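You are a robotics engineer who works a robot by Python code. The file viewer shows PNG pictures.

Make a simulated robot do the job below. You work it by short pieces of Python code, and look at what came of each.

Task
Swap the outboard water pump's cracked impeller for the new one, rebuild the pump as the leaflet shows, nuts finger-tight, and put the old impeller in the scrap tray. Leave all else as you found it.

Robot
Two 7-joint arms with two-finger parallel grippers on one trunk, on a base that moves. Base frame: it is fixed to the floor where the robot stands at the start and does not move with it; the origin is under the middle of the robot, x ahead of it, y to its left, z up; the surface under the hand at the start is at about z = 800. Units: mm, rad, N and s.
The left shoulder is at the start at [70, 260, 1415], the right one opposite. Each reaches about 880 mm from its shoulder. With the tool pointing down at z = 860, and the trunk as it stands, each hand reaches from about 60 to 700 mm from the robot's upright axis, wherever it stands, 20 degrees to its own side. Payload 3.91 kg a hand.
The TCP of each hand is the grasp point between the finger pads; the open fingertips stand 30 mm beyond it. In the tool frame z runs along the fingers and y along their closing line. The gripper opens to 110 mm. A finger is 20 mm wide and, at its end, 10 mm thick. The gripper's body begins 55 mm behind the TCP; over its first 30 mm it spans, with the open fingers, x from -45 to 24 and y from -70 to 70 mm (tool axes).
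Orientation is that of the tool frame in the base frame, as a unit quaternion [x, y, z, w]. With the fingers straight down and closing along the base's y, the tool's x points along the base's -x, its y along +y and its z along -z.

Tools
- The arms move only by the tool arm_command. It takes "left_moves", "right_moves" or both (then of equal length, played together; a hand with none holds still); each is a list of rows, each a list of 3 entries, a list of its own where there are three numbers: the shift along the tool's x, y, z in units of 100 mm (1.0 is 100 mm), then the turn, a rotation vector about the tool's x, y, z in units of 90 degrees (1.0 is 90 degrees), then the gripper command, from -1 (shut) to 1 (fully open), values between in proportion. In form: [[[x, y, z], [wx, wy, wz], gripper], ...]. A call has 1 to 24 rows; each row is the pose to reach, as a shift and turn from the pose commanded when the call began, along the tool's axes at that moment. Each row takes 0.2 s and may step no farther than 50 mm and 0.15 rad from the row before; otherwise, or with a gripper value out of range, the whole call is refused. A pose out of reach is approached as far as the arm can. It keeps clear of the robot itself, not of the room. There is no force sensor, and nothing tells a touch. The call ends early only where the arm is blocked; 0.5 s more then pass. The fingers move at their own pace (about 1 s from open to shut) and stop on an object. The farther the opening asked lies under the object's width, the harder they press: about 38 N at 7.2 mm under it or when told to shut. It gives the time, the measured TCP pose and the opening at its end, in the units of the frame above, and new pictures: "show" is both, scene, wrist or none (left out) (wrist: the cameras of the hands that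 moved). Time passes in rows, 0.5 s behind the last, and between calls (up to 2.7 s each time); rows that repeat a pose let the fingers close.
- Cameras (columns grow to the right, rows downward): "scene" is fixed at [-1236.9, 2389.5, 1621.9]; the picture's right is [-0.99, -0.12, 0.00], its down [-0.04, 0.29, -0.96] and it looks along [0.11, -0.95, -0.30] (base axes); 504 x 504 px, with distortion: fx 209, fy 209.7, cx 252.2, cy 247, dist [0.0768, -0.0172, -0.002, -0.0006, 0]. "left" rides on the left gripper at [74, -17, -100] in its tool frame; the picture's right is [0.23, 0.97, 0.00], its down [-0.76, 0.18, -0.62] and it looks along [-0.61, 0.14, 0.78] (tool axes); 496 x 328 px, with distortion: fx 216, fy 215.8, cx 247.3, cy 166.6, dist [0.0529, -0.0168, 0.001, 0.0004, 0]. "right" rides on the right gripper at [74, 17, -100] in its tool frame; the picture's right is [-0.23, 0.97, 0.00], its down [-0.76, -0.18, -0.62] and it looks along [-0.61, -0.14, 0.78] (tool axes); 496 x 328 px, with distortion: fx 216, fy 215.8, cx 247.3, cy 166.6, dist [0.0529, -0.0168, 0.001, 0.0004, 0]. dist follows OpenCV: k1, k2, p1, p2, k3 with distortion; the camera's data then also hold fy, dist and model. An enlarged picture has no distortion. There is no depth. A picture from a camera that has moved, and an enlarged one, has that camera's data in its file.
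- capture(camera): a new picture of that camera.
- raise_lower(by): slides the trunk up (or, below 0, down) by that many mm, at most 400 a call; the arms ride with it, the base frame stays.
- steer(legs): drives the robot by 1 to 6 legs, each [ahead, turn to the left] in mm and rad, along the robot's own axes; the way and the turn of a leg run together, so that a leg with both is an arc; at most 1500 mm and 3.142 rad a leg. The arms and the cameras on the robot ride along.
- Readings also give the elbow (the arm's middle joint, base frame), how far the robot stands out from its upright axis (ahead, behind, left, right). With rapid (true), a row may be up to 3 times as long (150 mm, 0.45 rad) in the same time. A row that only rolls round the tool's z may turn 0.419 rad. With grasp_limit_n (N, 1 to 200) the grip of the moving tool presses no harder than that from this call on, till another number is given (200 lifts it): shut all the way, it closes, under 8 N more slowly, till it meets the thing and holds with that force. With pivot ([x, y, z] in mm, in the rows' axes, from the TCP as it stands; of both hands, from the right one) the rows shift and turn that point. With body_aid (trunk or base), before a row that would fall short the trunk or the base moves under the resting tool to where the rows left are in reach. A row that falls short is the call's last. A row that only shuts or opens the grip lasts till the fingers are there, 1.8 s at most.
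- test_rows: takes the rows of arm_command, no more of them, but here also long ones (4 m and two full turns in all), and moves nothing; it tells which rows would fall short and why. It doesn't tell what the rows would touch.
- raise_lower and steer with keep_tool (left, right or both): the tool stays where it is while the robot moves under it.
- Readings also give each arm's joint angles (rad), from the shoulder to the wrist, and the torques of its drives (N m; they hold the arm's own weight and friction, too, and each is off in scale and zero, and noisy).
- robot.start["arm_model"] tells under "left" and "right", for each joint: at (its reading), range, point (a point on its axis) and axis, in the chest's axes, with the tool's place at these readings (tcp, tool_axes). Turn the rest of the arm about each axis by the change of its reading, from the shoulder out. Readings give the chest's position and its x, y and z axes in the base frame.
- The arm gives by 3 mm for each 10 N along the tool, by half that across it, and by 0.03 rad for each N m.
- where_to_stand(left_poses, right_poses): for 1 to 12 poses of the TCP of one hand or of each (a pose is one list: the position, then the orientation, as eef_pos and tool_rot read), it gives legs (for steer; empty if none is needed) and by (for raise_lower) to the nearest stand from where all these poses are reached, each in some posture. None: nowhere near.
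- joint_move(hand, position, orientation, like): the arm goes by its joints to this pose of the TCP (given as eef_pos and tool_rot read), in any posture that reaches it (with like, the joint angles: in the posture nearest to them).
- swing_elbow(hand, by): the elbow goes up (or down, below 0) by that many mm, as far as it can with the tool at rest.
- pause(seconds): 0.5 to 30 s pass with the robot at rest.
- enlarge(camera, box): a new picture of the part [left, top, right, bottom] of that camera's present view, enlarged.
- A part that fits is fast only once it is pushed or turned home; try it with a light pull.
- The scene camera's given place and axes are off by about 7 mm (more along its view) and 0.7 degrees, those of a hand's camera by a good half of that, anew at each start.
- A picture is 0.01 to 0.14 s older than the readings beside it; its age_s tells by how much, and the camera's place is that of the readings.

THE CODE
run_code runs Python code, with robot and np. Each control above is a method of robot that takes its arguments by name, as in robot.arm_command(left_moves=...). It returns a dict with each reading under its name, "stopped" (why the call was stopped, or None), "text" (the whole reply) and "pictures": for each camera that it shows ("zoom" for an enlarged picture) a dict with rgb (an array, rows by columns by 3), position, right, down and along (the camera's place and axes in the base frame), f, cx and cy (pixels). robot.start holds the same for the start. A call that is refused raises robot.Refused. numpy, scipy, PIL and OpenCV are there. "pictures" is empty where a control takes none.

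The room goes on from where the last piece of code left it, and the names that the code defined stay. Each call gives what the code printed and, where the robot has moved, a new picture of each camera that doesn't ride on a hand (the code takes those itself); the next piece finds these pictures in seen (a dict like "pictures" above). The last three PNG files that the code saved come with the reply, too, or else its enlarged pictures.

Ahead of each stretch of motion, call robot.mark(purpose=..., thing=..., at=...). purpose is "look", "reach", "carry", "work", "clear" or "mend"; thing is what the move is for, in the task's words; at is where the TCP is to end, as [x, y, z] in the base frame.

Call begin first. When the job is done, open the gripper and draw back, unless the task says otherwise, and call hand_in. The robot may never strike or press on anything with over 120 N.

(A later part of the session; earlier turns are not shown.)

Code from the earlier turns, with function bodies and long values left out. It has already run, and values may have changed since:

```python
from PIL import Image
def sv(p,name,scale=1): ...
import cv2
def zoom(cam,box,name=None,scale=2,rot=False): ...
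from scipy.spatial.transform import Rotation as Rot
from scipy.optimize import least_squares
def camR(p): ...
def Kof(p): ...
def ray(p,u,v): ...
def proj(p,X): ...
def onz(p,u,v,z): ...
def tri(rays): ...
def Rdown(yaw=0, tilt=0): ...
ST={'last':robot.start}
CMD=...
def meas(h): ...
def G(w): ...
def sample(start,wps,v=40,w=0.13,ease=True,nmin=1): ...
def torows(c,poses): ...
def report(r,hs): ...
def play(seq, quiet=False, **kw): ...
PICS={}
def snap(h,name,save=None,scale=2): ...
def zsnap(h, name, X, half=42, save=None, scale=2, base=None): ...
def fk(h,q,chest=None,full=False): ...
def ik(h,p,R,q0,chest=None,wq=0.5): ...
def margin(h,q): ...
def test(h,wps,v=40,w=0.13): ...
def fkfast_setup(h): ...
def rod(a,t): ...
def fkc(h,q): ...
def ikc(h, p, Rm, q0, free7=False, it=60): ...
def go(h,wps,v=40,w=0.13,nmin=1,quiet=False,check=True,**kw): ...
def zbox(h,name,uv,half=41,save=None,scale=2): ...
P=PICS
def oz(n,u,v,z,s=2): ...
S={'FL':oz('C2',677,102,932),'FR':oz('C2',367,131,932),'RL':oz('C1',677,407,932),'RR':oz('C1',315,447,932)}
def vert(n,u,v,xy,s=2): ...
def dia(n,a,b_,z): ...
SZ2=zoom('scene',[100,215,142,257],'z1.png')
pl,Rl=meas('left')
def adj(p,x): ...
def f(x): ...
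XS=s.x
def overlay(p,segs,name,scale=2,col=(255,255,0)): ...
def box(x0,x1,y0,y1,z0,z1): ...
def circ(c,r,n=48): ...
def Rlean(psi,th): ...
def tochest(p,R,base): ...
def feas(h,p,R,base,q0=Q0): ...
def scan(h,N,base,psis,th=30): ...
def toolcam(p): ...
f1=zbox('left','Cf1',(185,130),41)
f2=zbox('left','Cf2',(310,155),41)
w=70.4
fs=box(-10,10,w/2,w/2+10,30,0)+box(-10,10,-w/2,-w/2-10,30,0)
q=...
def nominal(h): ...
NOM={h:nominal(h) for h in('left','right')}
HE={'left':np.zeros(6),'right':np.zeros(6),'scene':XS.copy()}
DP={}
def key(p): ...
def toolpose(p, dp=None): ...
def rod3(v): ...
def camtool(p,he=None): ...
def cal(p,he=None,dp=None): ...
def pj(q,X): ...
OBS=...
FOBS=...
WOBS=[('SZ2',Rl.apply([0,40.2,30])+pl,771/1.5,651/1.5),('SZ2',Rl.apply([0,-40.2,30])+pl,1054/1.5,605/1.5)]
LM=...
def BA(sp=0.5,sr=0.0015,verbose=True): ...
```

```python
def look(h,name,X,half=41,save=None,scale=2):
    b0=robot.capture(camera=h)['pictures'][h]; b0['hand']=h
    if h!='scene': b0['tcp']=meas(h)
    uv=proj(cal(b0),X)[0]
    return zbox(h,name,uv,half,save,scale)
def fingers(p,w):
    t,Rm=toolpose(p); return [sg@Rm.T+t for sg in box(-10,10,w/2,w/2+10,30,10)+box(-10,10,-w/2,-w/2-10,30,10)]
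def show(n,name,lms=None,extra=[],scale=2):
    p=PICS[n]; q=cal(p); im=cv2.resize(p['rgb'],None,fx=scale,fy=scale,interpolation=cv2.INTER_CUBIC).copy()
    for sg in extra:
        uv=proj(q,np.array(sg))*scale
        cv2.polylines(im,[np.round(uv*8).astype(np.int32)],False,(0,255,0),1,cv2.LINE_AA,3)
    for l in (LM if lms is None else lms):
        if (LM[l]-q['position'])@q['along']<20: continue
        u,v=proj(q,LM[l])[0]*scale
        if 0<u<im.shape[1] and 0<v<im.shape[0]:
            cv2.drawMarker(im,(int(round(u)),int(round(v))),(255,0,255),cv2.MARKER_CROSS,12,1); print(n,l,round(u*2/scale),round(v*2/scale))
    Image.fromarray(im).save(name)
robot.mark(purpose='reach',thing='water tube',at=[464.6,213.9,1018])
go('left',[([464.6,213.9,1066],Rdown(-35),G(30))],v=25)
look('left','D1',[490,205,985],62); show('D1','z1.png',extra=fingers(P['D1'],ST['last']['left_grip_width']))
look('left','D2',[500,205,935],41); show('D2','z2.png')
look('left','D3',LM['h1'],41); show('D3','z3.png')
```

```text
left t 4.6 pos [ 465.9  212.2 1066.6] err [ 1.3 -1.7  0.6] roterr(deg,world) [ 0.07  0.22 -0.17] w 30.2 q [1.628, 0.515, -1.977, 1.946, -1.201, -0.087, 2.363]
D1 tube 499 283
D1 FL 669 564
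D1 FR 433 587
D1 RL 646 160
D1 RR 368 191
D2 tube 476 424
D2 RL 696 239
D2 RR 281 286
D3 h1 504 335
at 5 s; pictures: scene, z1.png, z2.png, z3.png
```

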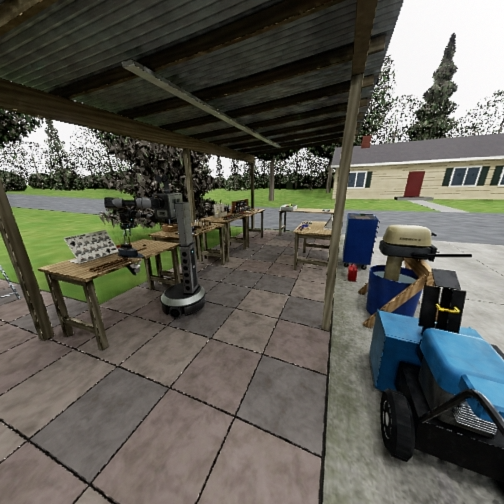

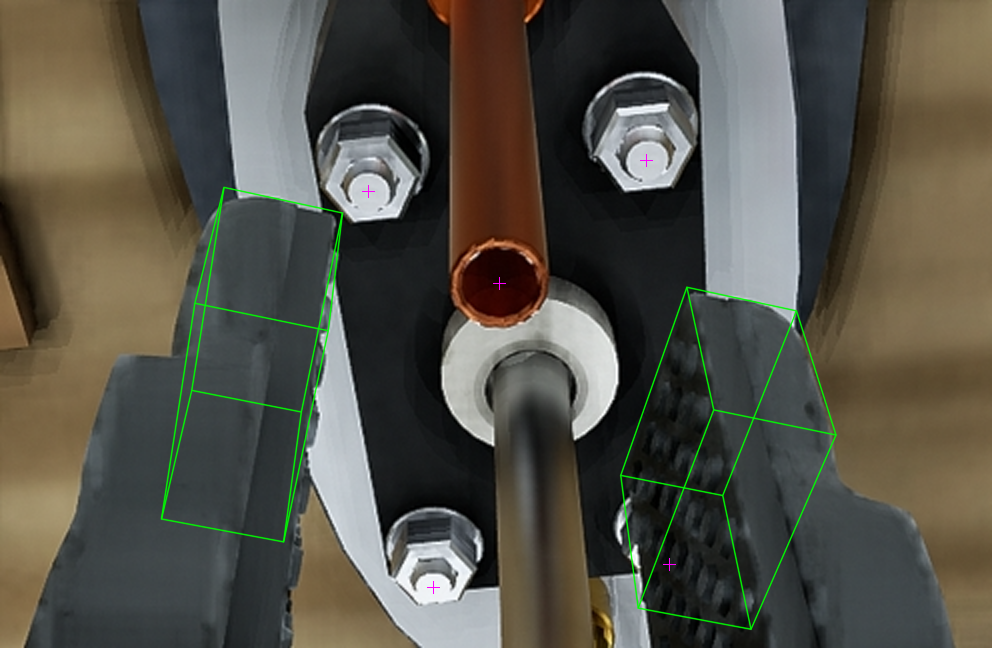

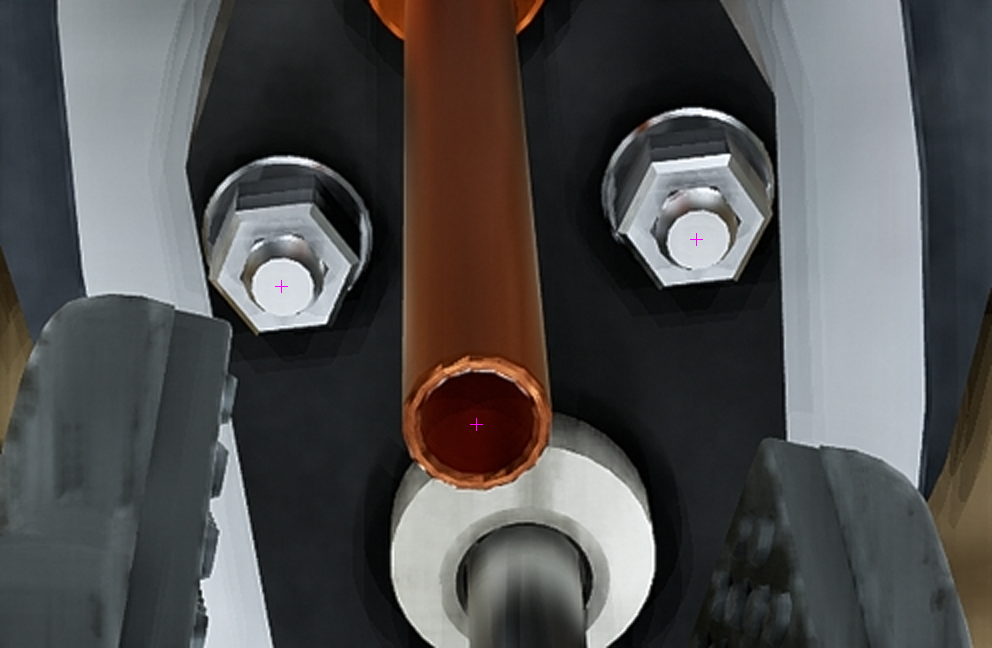

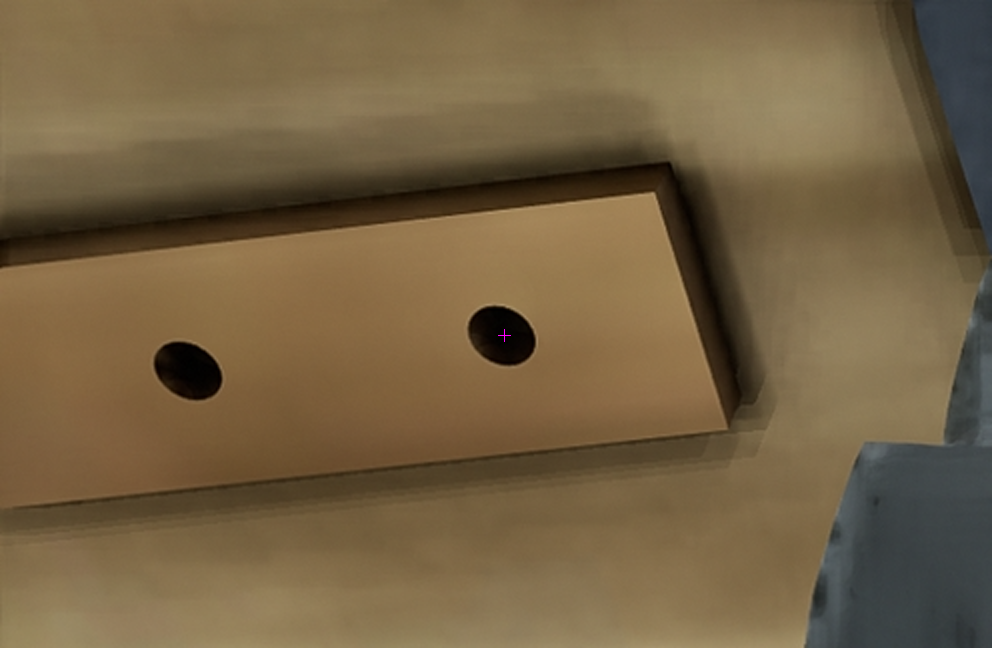

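```python
OBS+=[('D2','tube',477,422),('D2','RL',697,239),('D2','RR',282,286),('D1','FR',434,588),('D3','h1',502,335),('D3','h2',188,370),('C3','h2',517,235)]
LM['h2']=np.array([503,-4,810.])
FOBS+=[('D2',[9.5,-15.1-.5,30],230,322),('D2',[9.5,15.1+.5,30],765,439)]
BA()
def sync(n,k=1.0,kr=None):
    p=PICS[n]; h=p['hand']; t,Rm=toolpose(p); c=CMD[h]; kr=k if kr is None else kr
    dr=(Rot.from_matrix(Rm)*c[1].inv()).as_rotvec()
    print('sync',h,t-c[0],np.degrees(dr))
    c[0]=c[0]+k*(t-c[0]); c[1]=Rot.from_rotvec(kr*dr)*c[1]
def shut(h,g=-1,**kw):
    return play({h:[(CMD[h][0],CMD[h][1],g)]},**kw)
sync('D2',0.7)
T=LM['tube']
go('left',[([T[0],T[1],1019],Rdown(-35),G(20))],v=20)
look('left','E1',[470,212,985],62); show('E1','z1.png',extra=fingers(P['E1'],ST['last']['left_grip_width']))
t,Rm=toolpose(P['E1']); print('tube in tool',Rm.T@(T-t))
```

```text
cost 8.8 n 29
left [0.04 0.17 0.  ] [-1.01 -2.53 -3.07] sd [0.6  0.37 0.56]
right [-0.  0. -0.] [ 0. -0. -0.] sd [3.5 3.5 3.5]
  FL [566.82 206.86 937.62] [1.03 0.73 0.9 ]
  FR [556.43 168.22 937.62] [1.03 0.8  0.91]
  RL [496.96 225.62 937.62] [0.73 0.55 0.9 ]
  RR [486.54 186.97 937.62] [0.73 0.63 0.91]
  h1 [516.25  44.36 810.07] [1.57 1.65 1.88]
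  h2 [503.43  -4.44 809.35] [ 5.04 11.24 16.8 ]
  shaft [ 526.7   196.96 1062.63] [0.87 0.65 0.81]
  shift [615.46 172.86 923.1 ] [1.4  1.03 1.19]
  tube [ 464.6   213.95 1024.67] [0.55 0.47 0.91]
pose corr [0.8, 0.4, 0.1, 0.3]
sync left [ 0.49 -1.34 -0.12] [ 0.07  0.18 -0.14]
left t 6.5 pos [ 464.4  213.1 1017.4] err [-0.2  -0.85 -1.6 ] roterr(deg,world) [-0.29 -0.15  0.2 ] w 19.7 q [1.532, 0.506, -2.016, 1.871, -1.129, -0.169, 2.299]
E1 tube 506 545
E1 RL 679 265
E1 RR 350 298
tube in tool [ 0.77  0.57 -6.69]
at 6 s; pictures: scene, z1.png
```

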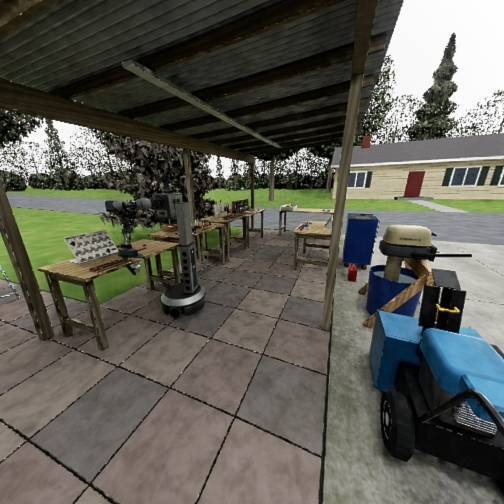

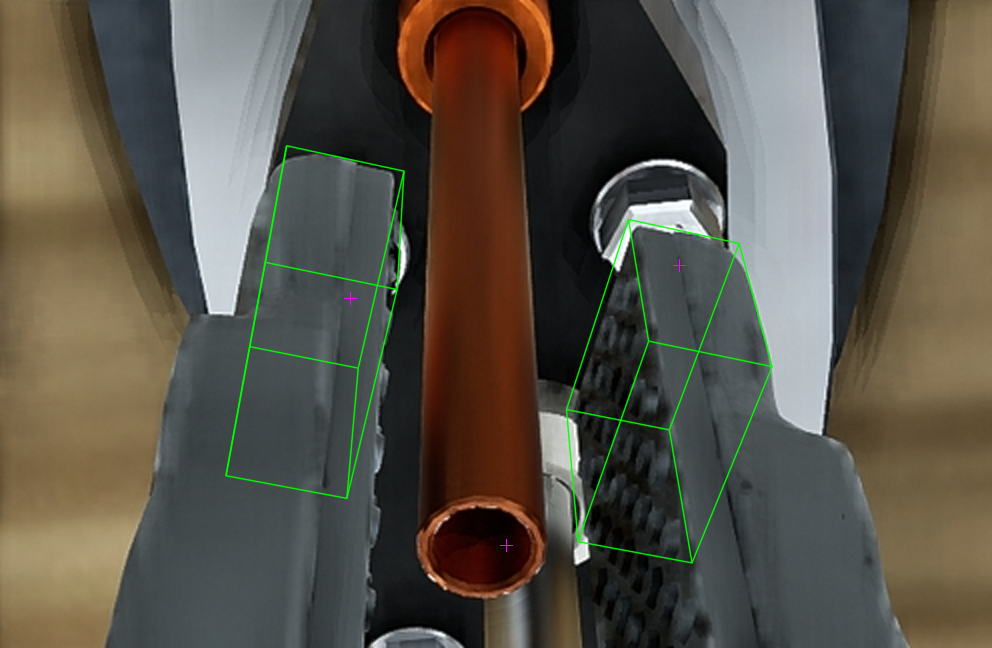

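```python
OBS+=[('E1','tube',482,547)]
c=CMD['left']; p=c[0]+c[1].apply([0,-1.0,0])
play({'left':[(p,c[1],-1),(p,c[1],-1),(p,c[1],-1)]})
look('left','E2',[466,213,960],62,'z1.png'); TUBE_GRIP=CMD['left'][0].copy()
robot.mark(purpose='work',thing='water tube',at=list(p+[0,0,40]))
go('left',[(p+[0,0,40],c[1],-1)],v=8)
look('left','E3',[466,213,960],62,'z2.png')
look('scene','E3s',[490,205,980],30,'z3.png')
```

```text
left t 7.6 pos [ 465.3  213.3 1017.8] err [ 1.28  0.17 -1.2 ] roterr(deg,world) [-0.29 -0.15  0.2 ] w 8.2 q [1.532, 0.506, -2.016, 1.873, -1.129, -0.169, 2.3]
left t 9.2 pos [ 463.7  213.6 1058.2] err [-0.32  0.47 -0.8 ] roterr(deg,world) [-0.29 -0.15  0.2 ] w 8.2 q [1.611, 0.522, -1.997, 1.946, -1.173, -0.115, 2.356]
at 9 s; pictures: scene, z1.png, z2.png, z3.png
```

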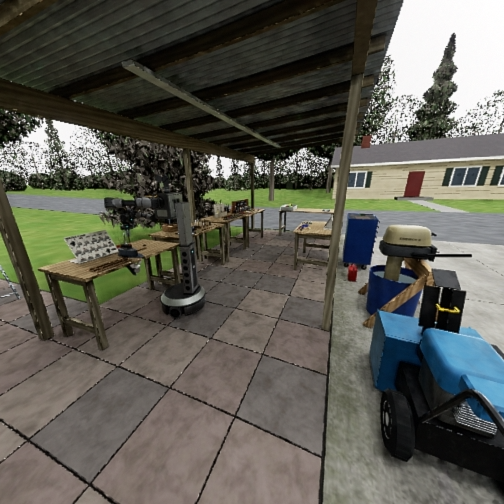

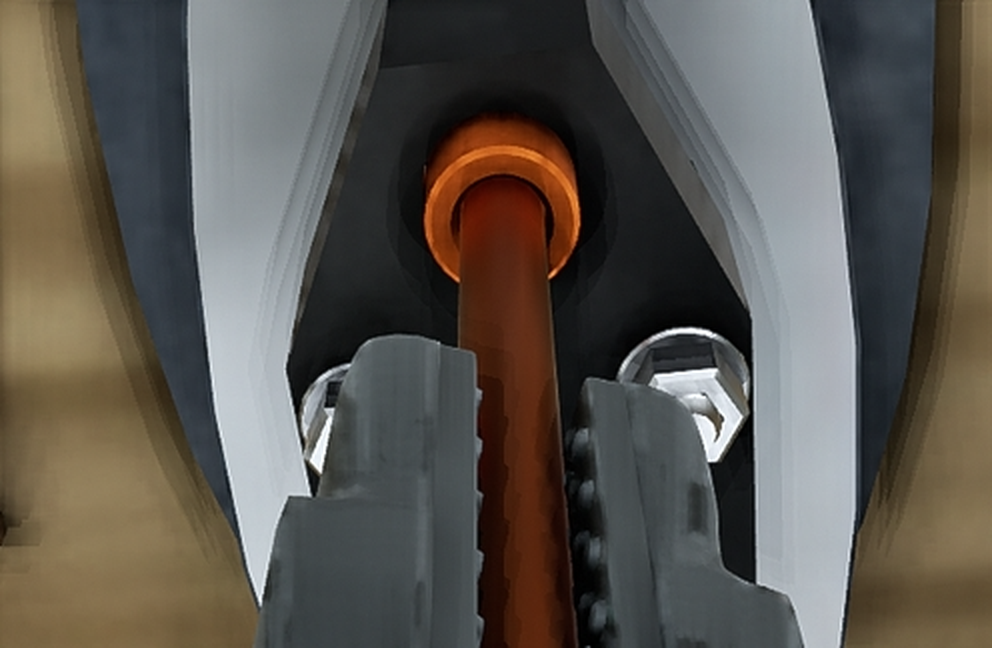

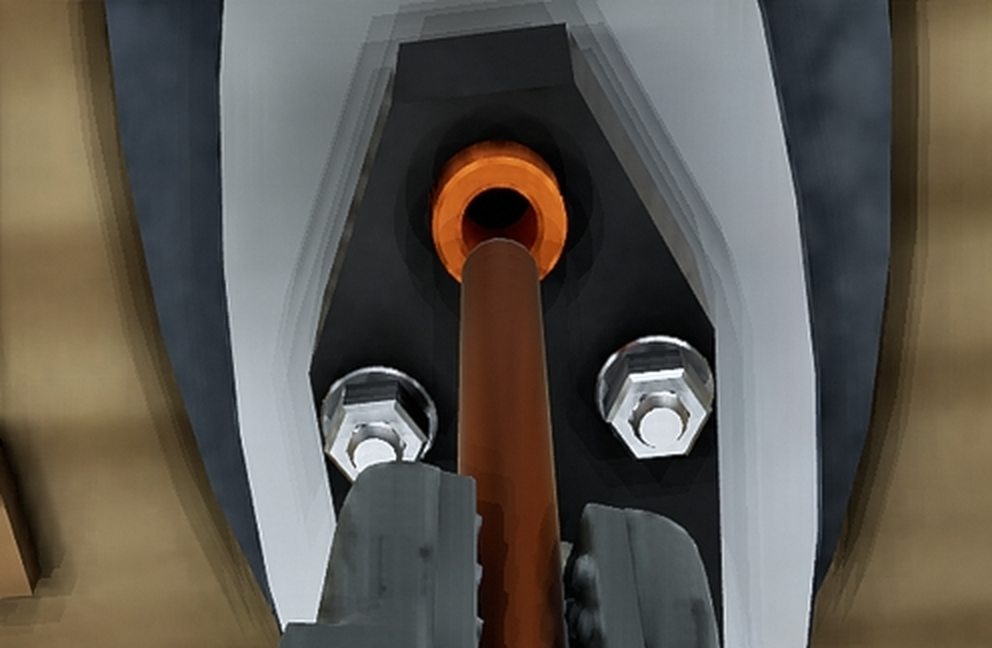

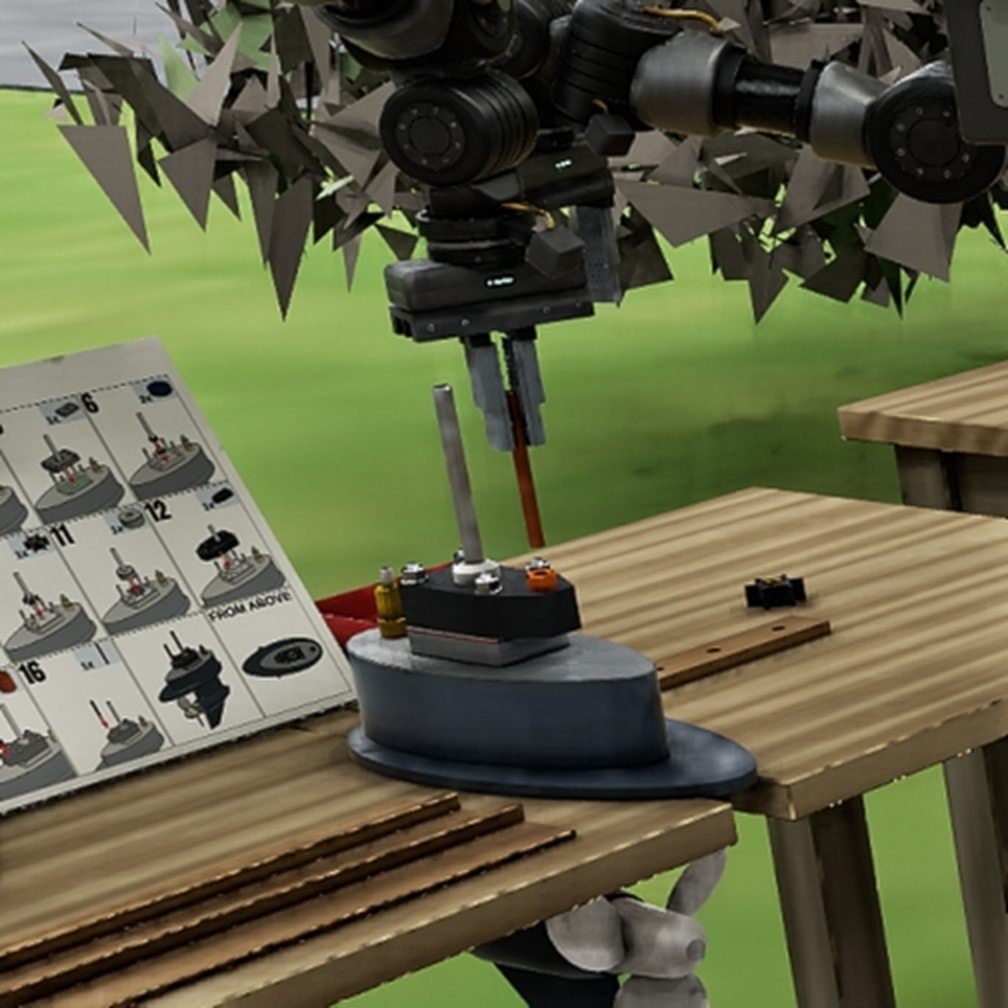

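```python
def ozc(n,u,v,z): return onz(cal(n),u/2,v/2,z)
def vertc(n,u,v,xy):
    o,w=ray(cal(n),u/2,v/2); t=np.dot(np.array(xy[:2])-o[:2],w[:2])/np.dot(w[:2],w[:2]); X=o+t*w; return X,np.linalg.norm(X[:2]-xy[:2])
OBS+=[('E3','RL',658,428),('E3','RR',376,456),('E3','grom',499,219),('E2','grom',502,220),('C1','grom',459,154)]
LM['grom']=np.array([464.6,214,937.])
BA()
print('hole dia',np.linalg.norm(ozc('D3',468,330,810)-ozc('D3',536,341,810)),np.linalg.norm(ozc('D3',154,364,810)-ozc('D3',222,377,810)))
print('board foot',vertc('D3',670,163,ozc('D3',656,192,810)))
print('tube bottom (scene)',vertc('E3s',537,546,LM['tube']),'top',vertc('E3s',512,391,LM['tube']))
t,Rm=toolpose(P['E3']); X,_=vertc('E3',500,238,LM['tube']+Rm@[4.7,0,0]); print('bottom edge',X,Rm.T@(X-t))
H=LM['h1']; R1=Rdown(-60)
robot.mark(purpose='carry',thing='water tube',at=[H[0],H[1],907])
go('left',[([482,130,1052],Rdown(-47),-1),([H[0],H[1]+5,975],R1,-1),([H[0],H[1],925],R1,-1,25)])
look('left','F1',H,41); show('F1','z1.png')
look('scene','F1s',[516,44,860],25,'z2.png')
```

```text
cost 23.4 n 35
left [0.07 0.09 0.04] [-0.81 -2.42 -3.04] sd [0.56 0.37 0.55]
right [0. 0. 0.] [-0.  0. -0.] sd [3.5 3.5 3.5]
  FL [567.11 206.25 937.35] [0.93 0.64 0.88]
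  FR [556.67 167.62 937.36] [0.92 0.69 0.88]
  RL [497.15 225.05 937.35] [0.65 0.46 0.88]
  RR [486.68 186.43 937.35] [0.64 0.52 0.88]
  grom [464.27 213.64 935.23] [1.35 0.75 4.18]
  h1 [516.38  43.5  809.88] [1.41 1.48 1.86]
  h2 [502.67  -3.47 812.02] [ 4.94 11.09 16.57]
  shaft [ 526.93  196.41 1062.41] [0.77 0.55 0.79]
  shift [615.8  172.17 922.9 ] [1.29 0.94 1.18]
  tube [ 464.62  213.53 1024.45] [0.52 0.41 0.87]
  big ('E3', 'grom', 499, 219) [-0.5  4.9]
pose corr [0.7, 0.6, 0.4, 0.5, 1.2, 0.5, 0.5]
hole dia 10.187364125859988 10.118937196521182
board foot (array([504.93,  77.75, 799.91]), np.float64(0.11824739318738832))
tube bottom (scene) (array([465.05, 213.87, 956.14]), np.float64(0.5533797068688542)) top (array([ 463.47,  212.63, 1065.29]), np.float64(1.4560574663915324))
bottom edge [460.43 215.3  950.66] [  3.95  -0.48 107.68]
left t 11.5 pos [516.9  44.1 923.9] err [ 0.52  0.6  -1.1 ] roterr(deg,world) [-0.02 -0.26  0.25] w 8.2 q [1.347, -0.026, -2.112, 1.197, -0.995, -0.028, 1.806]
F1 h1 508 328
F1 h2 26 617
at 12 s; pictures: scene, z1.png, z2.png
```

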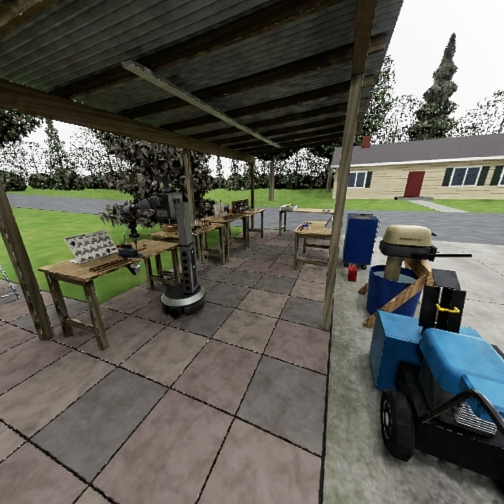

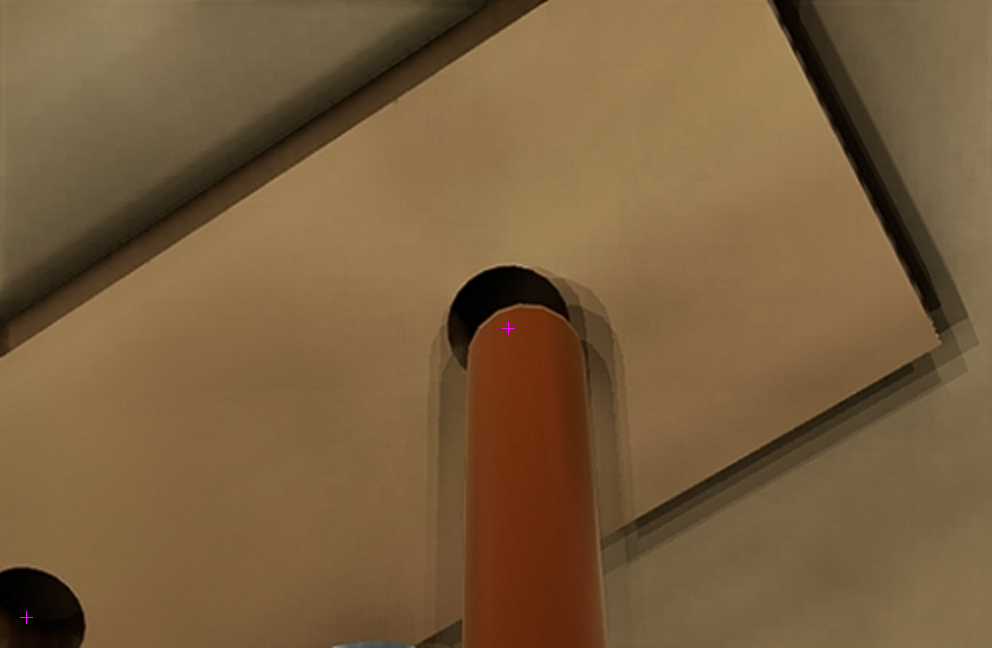

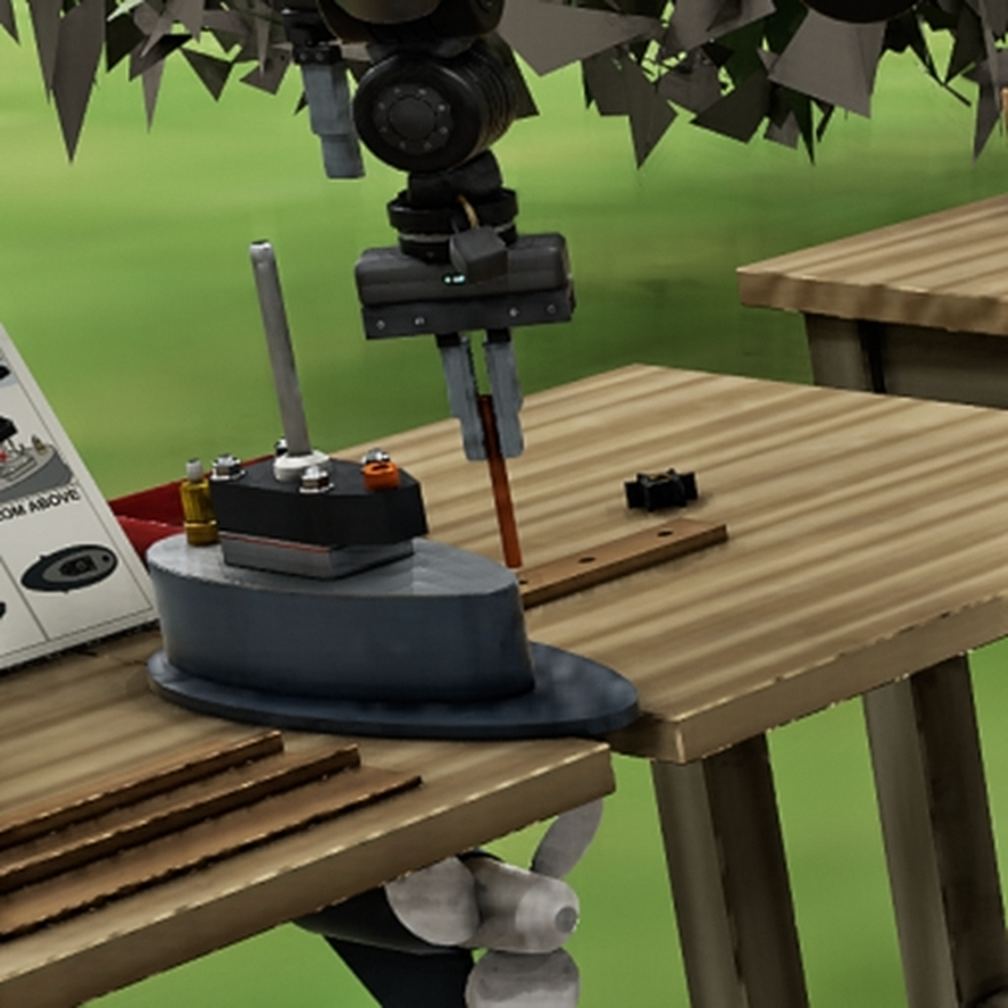

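```python
OBS=[o for o in OBS if not(o[0]=='E3' and o[1]=='grom')]+[('F1','h1',509,323),('F1','h2',22,622)]
BA(verbose=False)
t,Rm=toolpose(P['F1']); zb=t[2]-102.3
hb=ozc('F1',509,323,810); tb=ozc('F1',527,360,zb); print(t,hb,tb,Rm.T@(tb-t))
d=hb-tb; d[2]+=2.5
c=CMD['left']; go('left',[(c[0]+d,c[1],-1)],v=6)
look('left','F2',LM['h1'],41,'z1.png',2)
Image.fromarray(P['F2']['rgb'][100:230,190:320]).resize((1040,1040),Image.BICUBIC).save('z2.png')
look('scene','F2s',[516,44,830],20,'z3.png')
```

```text
[516.78  44.2  923.28] [516.08  43.92 810.  ] [516.41  45.51 820.98] [  1.5    0.11 102.3 ]
left t 12.4 pos [517.1  43.7 915.7] err [ 1.05  1.8  -0.82] roterr(deg,world) [-0.02 -0.26  0.25] w 8.2 q [1.333, -0.035, -2.117, 1.173, -0.986, -0.028, 1.796]
at 12 s; pictures: scene, z1.png, z2.png, z3.png
```

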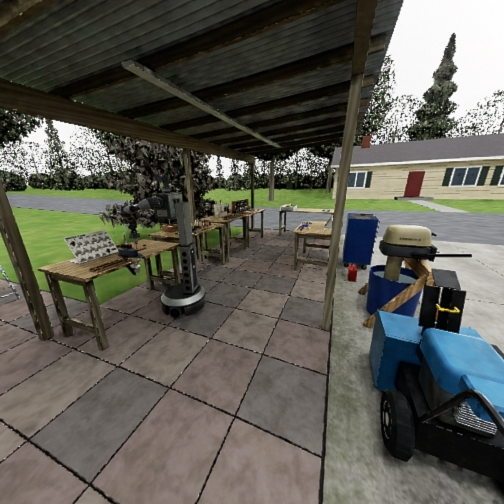

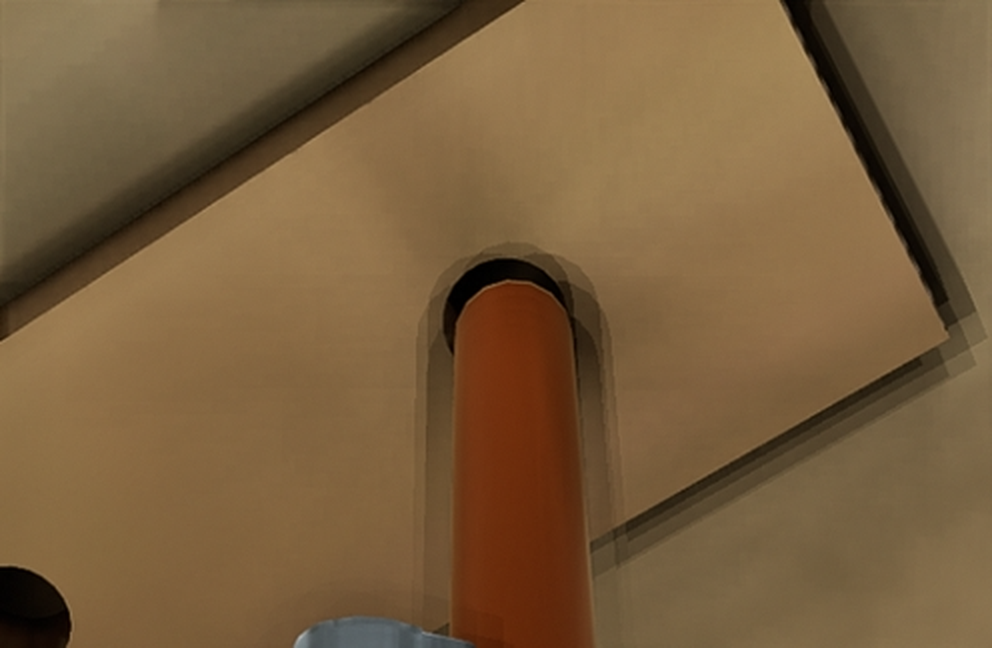

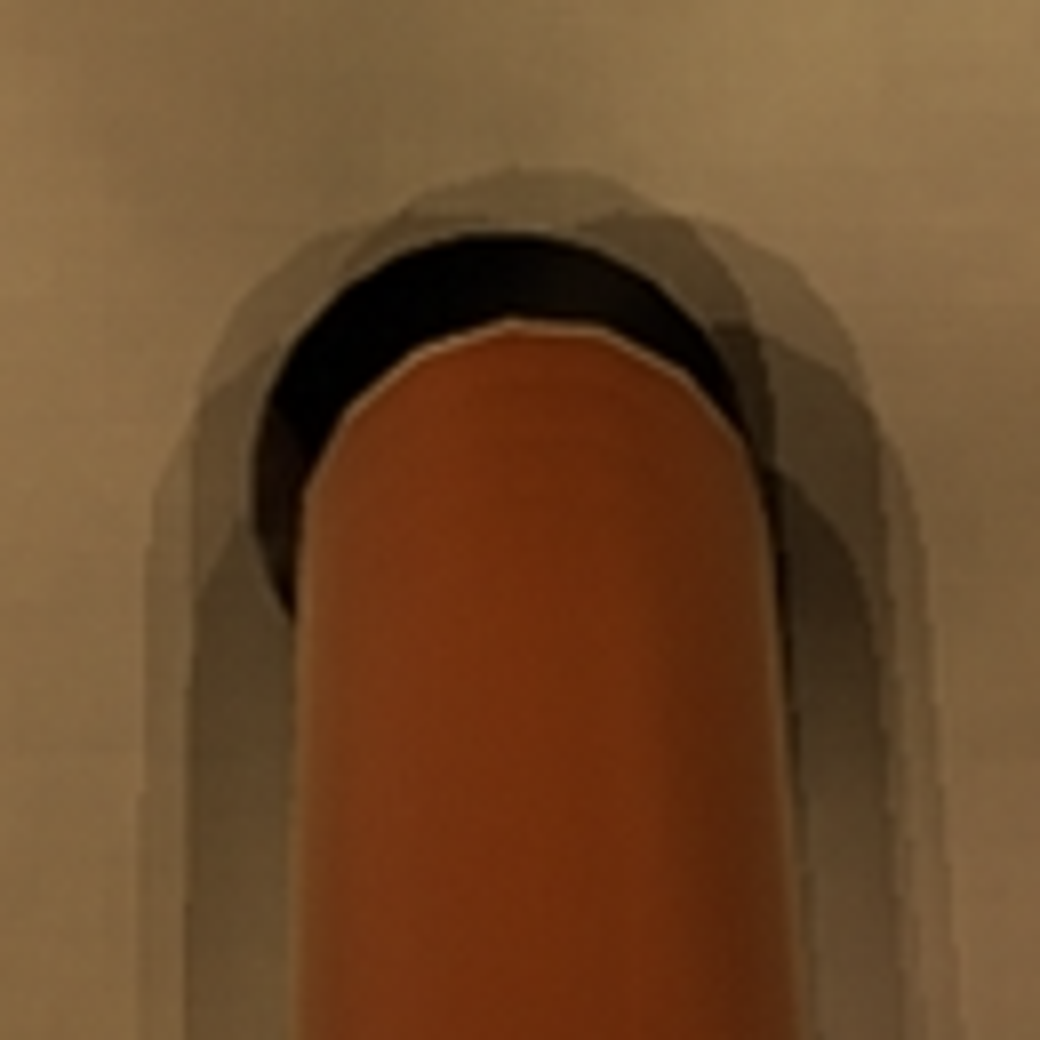

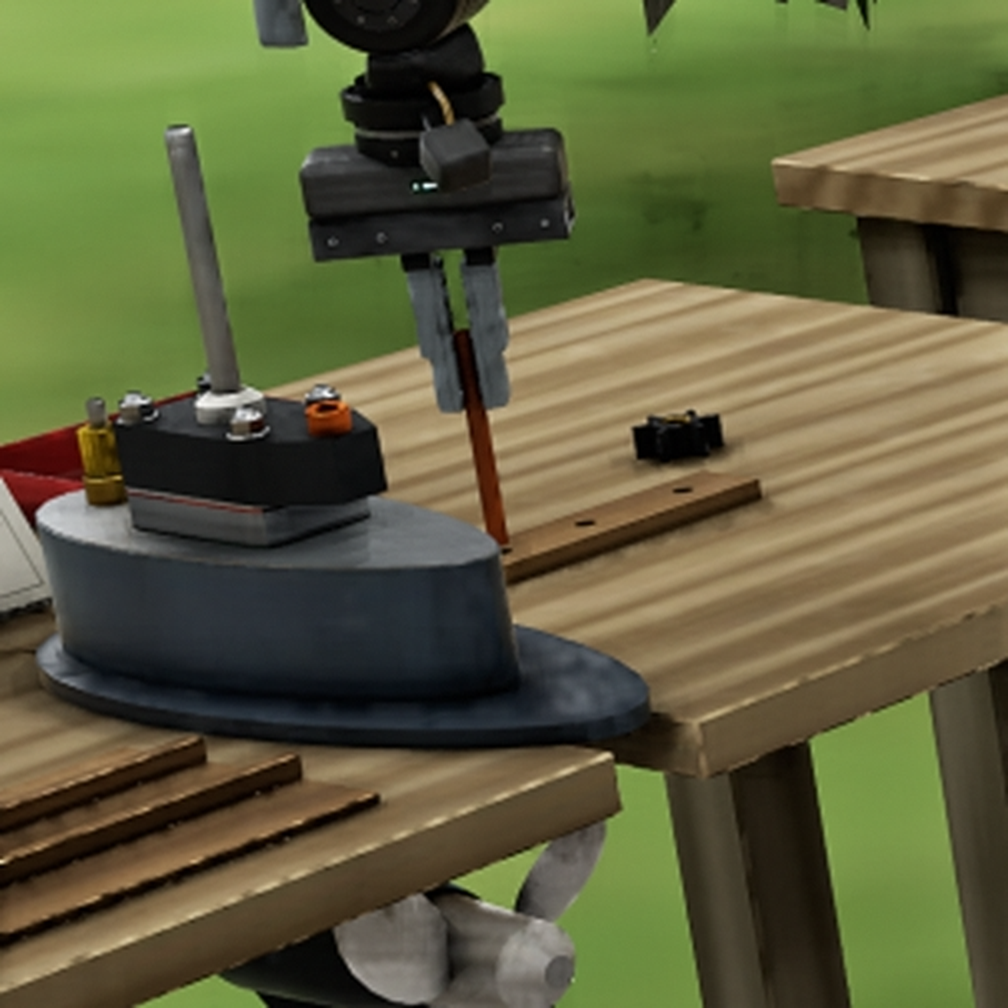

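```python
q=cal('F2'); fw=np.array([q['along'][0],q['along'][1],0]); fw/=np.linalg.norm(fw)
c=CMD['left']; p=c[0]-0.55*q['right']-0.6*fw
play({'left':[(p+[0,0,-1],c[1],-1),(p+[0,0,-4],c[1],-1),(p+[0,0,-8],c[1],-1),(p+[0,0,-11.5],c[1],-1)]})
look('left','F3',LM['h1'],41,'z1.png',2)
look('scene','F3s',[516,44,830],20,'z3.png')
print(ST['last']['left_joint torques'])
```

```text
left t 13.7 pos [515.8  43.3 905.2] err [0.57 1.34 0.18] roterr(deg,world) [-0.07 -0.36  0.25] w 8.2 q [1.311, -0.044, -2.126, 1.141, -0.972, -0.031, 1.778]
[20.71, -3.2, 5.46, 0.37, -0.1, -0.07, 0.01]
at 14 s; pictures: scene, z1.png, z3.png
```

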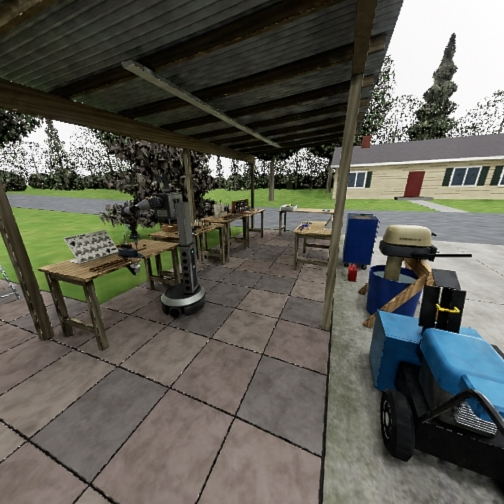

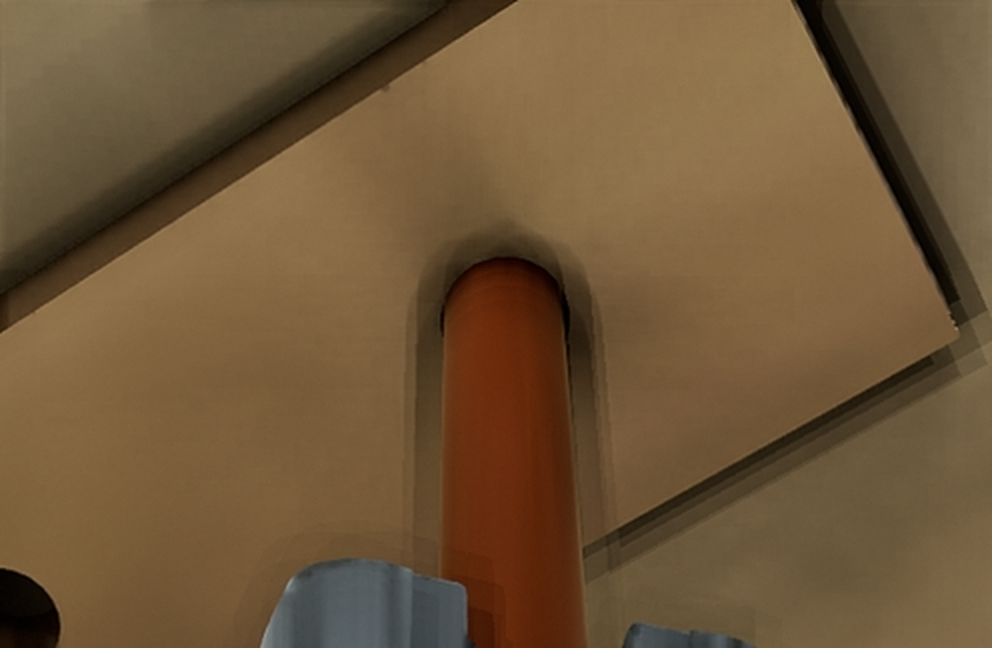

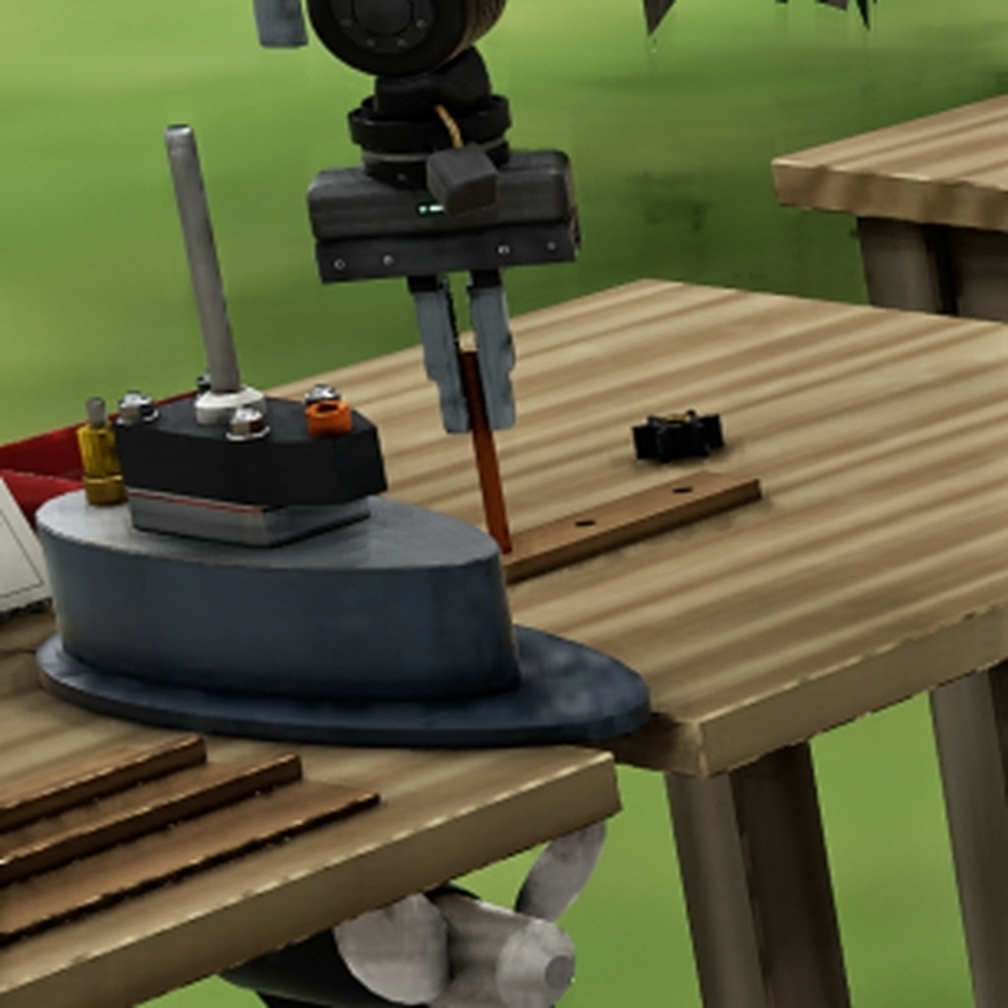

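```python
c=CMD['left']; p=c[0]+[0,0,-1.2]
robot.mark(purpose='clear',thing='water tube',at=[516,44,960])
play({'left':[(p,c[1],-1),(p,c[1],G(26)),(p,c[1],G(26)),(p+[0,0,15],c[1],G(28)),(p+[0,0,45],c[1],G(30)),(p+[0,0,60],c[1],G(30))]})
look('left','G1',[516,44,880],41,'z1.png',2)
look('scene','G1s',[516,44,850],20,'z3.png')
SH=LM['shaft'][:2]
def chk(h,N,ps,th,base):
    R=Rlean(ps,th); m,q7,q=feas(h,np.array(N)-R.apply([0,0,25]),R,base); return '   .     ' if m<0 else '%4.2f/%4.1f'%(m,q7)
for base in([101,16,18,1415],[70,12,20,1415],[60,10,16,1415]):
    print(base)
    for h,pss in(('left',(75,105,135,165,195)),('right',(-45,-75,-105,-135,-165,-195))):
        for z in(805,900,1090):
            print(' ',h,z,[str(ps)+':'+chk(h,[*SH,z],ps,50,base) for ps in pss])
    print('  imp',[str(ps)+':'+chk('right',[555,-158,805],ps,50,base) for ps in(-75,-105,-135,-165,-195)])
    print('  tray',[str(ps)+':'+chk('right',[790,-60,808],ps,50,base) for ps in(-75,-105,-135,-165,-195)])
```

```text
left t 15.5 pos [514.8  44.  963.5] err [-0.43  2.04 -0.32] roterr(deg,world) [-0.11 -0.2   0.25] w 30.4 q [1.435, 0.007, -2.072, 1.33, -1.051, -0.023, 1.883]
[101, 16, 18, 1415]
  left 805 ['75:0.29/-2.7', '105:0.57/-2.4', '135:0.60/-2.2', '165:0.49/-2.0', '195:0.13/-0.6']
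  left 900 ['75:0.48/-2.7', '105:0.64/-2.3', '135:0.66/-2.1', '165:0.50/-2.0', '195:0.50/-0.2']
  left 1090 ['75:0.66/-2.4', '105:0.59/-2.0', '135:0.32/-1.7', '165:0.20/-0.6', '195:   .     ']
  right 805 ['-45:0.32/-2.5', '-75:0.58/-2.3', '-105:0.57/-2.0', '-135:0.28/-1.6', '-165:0.20/-0.4', '-195:   .     ']
  right 900 ['-45:0.53/-2.5', '-75:0.64/-2.2', '-105:0.61/-2.0', '-135:0.17/-1.3', '-165:0.02/ 0.2', '-195:   .     ']
  right 1090 ['-45:0.72/-2.2', '-75:0.60/-1.9', '-105:0.38/-1.4', '-135:0.15/ 0.5', '-165:   .     ', '-195:   .     ']
  imp ['-75:0.61/-2.6', '-105:0.68/-2.3', '-135:0.66/-2.1', '-165:0.25/-2.1', '-195:0.36/ 0.2']
  tray ['-75:   .     ', '-105:0.40/-2.0', '-135:0.64/-1.7', '-165:0.55/-1.3', '-195:0.54/-0.4']
[70, 12, 20, 1415]
  left 805 ['75:   .     ', '105:0.55/-2.4', '135:0.60/-2.1', '165:0.51/-1.9', '195:0.20/-0.8']
  left 900 ['75:0.40/-2.7', '105:0.62/-2.3', '135:0.65/-2.1', '165:0.52/-1.9', '195:0.43/-0.4']
  left 1090 ['75:0.61/-2.5', '105:0.74/-2.0', '135:0.45/-1.7', '165:0.32/-0.9', '195:   .     ']
  right 805 ['-45:   .     ', '-75:0.58/-2.2', '-105:0.57/-2.0', '-135:0.36/-1.6', '-165:0.25/-0.5', '-195:   .     ']
  right 900 ['-45:0.51/-2.5', '-75:0.64/-2.2', '-105:0.62/-1.9', '-135:0.29/-1.4', '-165:0.32/-0.1', '-195:   .     ']
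  right 1090 ['-45:0.70/-2.3', '-75:0.66/-1.9', '-105:0.43/-1.5', '-135:0.31/ 0.2', '-165:   .     ', '-195:   .     ']
  imp ['-75:0.61/-2.6', '-105:0.68/-2.3', '-135:0.65/-2.1', '-165:0.35/-2.0', '-195:0.44/ 0.2']
  tray ['-75:   .     ', '-105:   .     ', '-135:0.66/-1.6', '-165:0.57/-1.2', '-195:0.56/-0.5']
[60, 10, 16, 1415]
  left 805 ['75:   .     ', '105:0.57/-2.4', '135:0.60/-2.1', '165:0.51/-1.9', '195:0.20/-0.7']
  left 900 ['75:0.43/-2.7', '105:0.63/-2.3', '135:0.66/-2.0', '165:0.52/-1.9', '195:0.46/-0.3']
  left 1090 ['75:0.62/-2.5', '105:0.71/-2.0', '135:0.43/-1.7', '165:0.30/-0.9', '195:0.02/ 1.1']
  right 805 ['-45:   .     ', '-75:0.51/-2.3', '-105:0.58/-2.0', '-135:0.42/-1.6', '-165:0.20/-0.6', '-195:   .     ']
  right 900 ['-45:0.41/-2.5', '-75:0.63/-2.2', '-105:0.62/-1.9', '-135:0.39/-1.5', '-165:0.25/-0.2', '-195:   .     ']
  right 1090 ['-45:0.63/-2.3', '-75:0.77/-1.9', '-105:0.52/-1.5', '-135:0.41/-0.2', '-165:   .     ', '-195:   .     ']
  imp ['-75:0.59/-2.6', '-105:0.67/-2.3', '-135:0.64/-2.1', '-165:0.46/-1.9', '-195:0.41/ 0.2']
  tray ['-75:   .     ', '-105:   .     ', '-135:0.64/-1.6', '-165:0.57/-1.2', '-195:0.53/-0.6']
at 16 s; pictures: scene, z1.png, z3.png
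```

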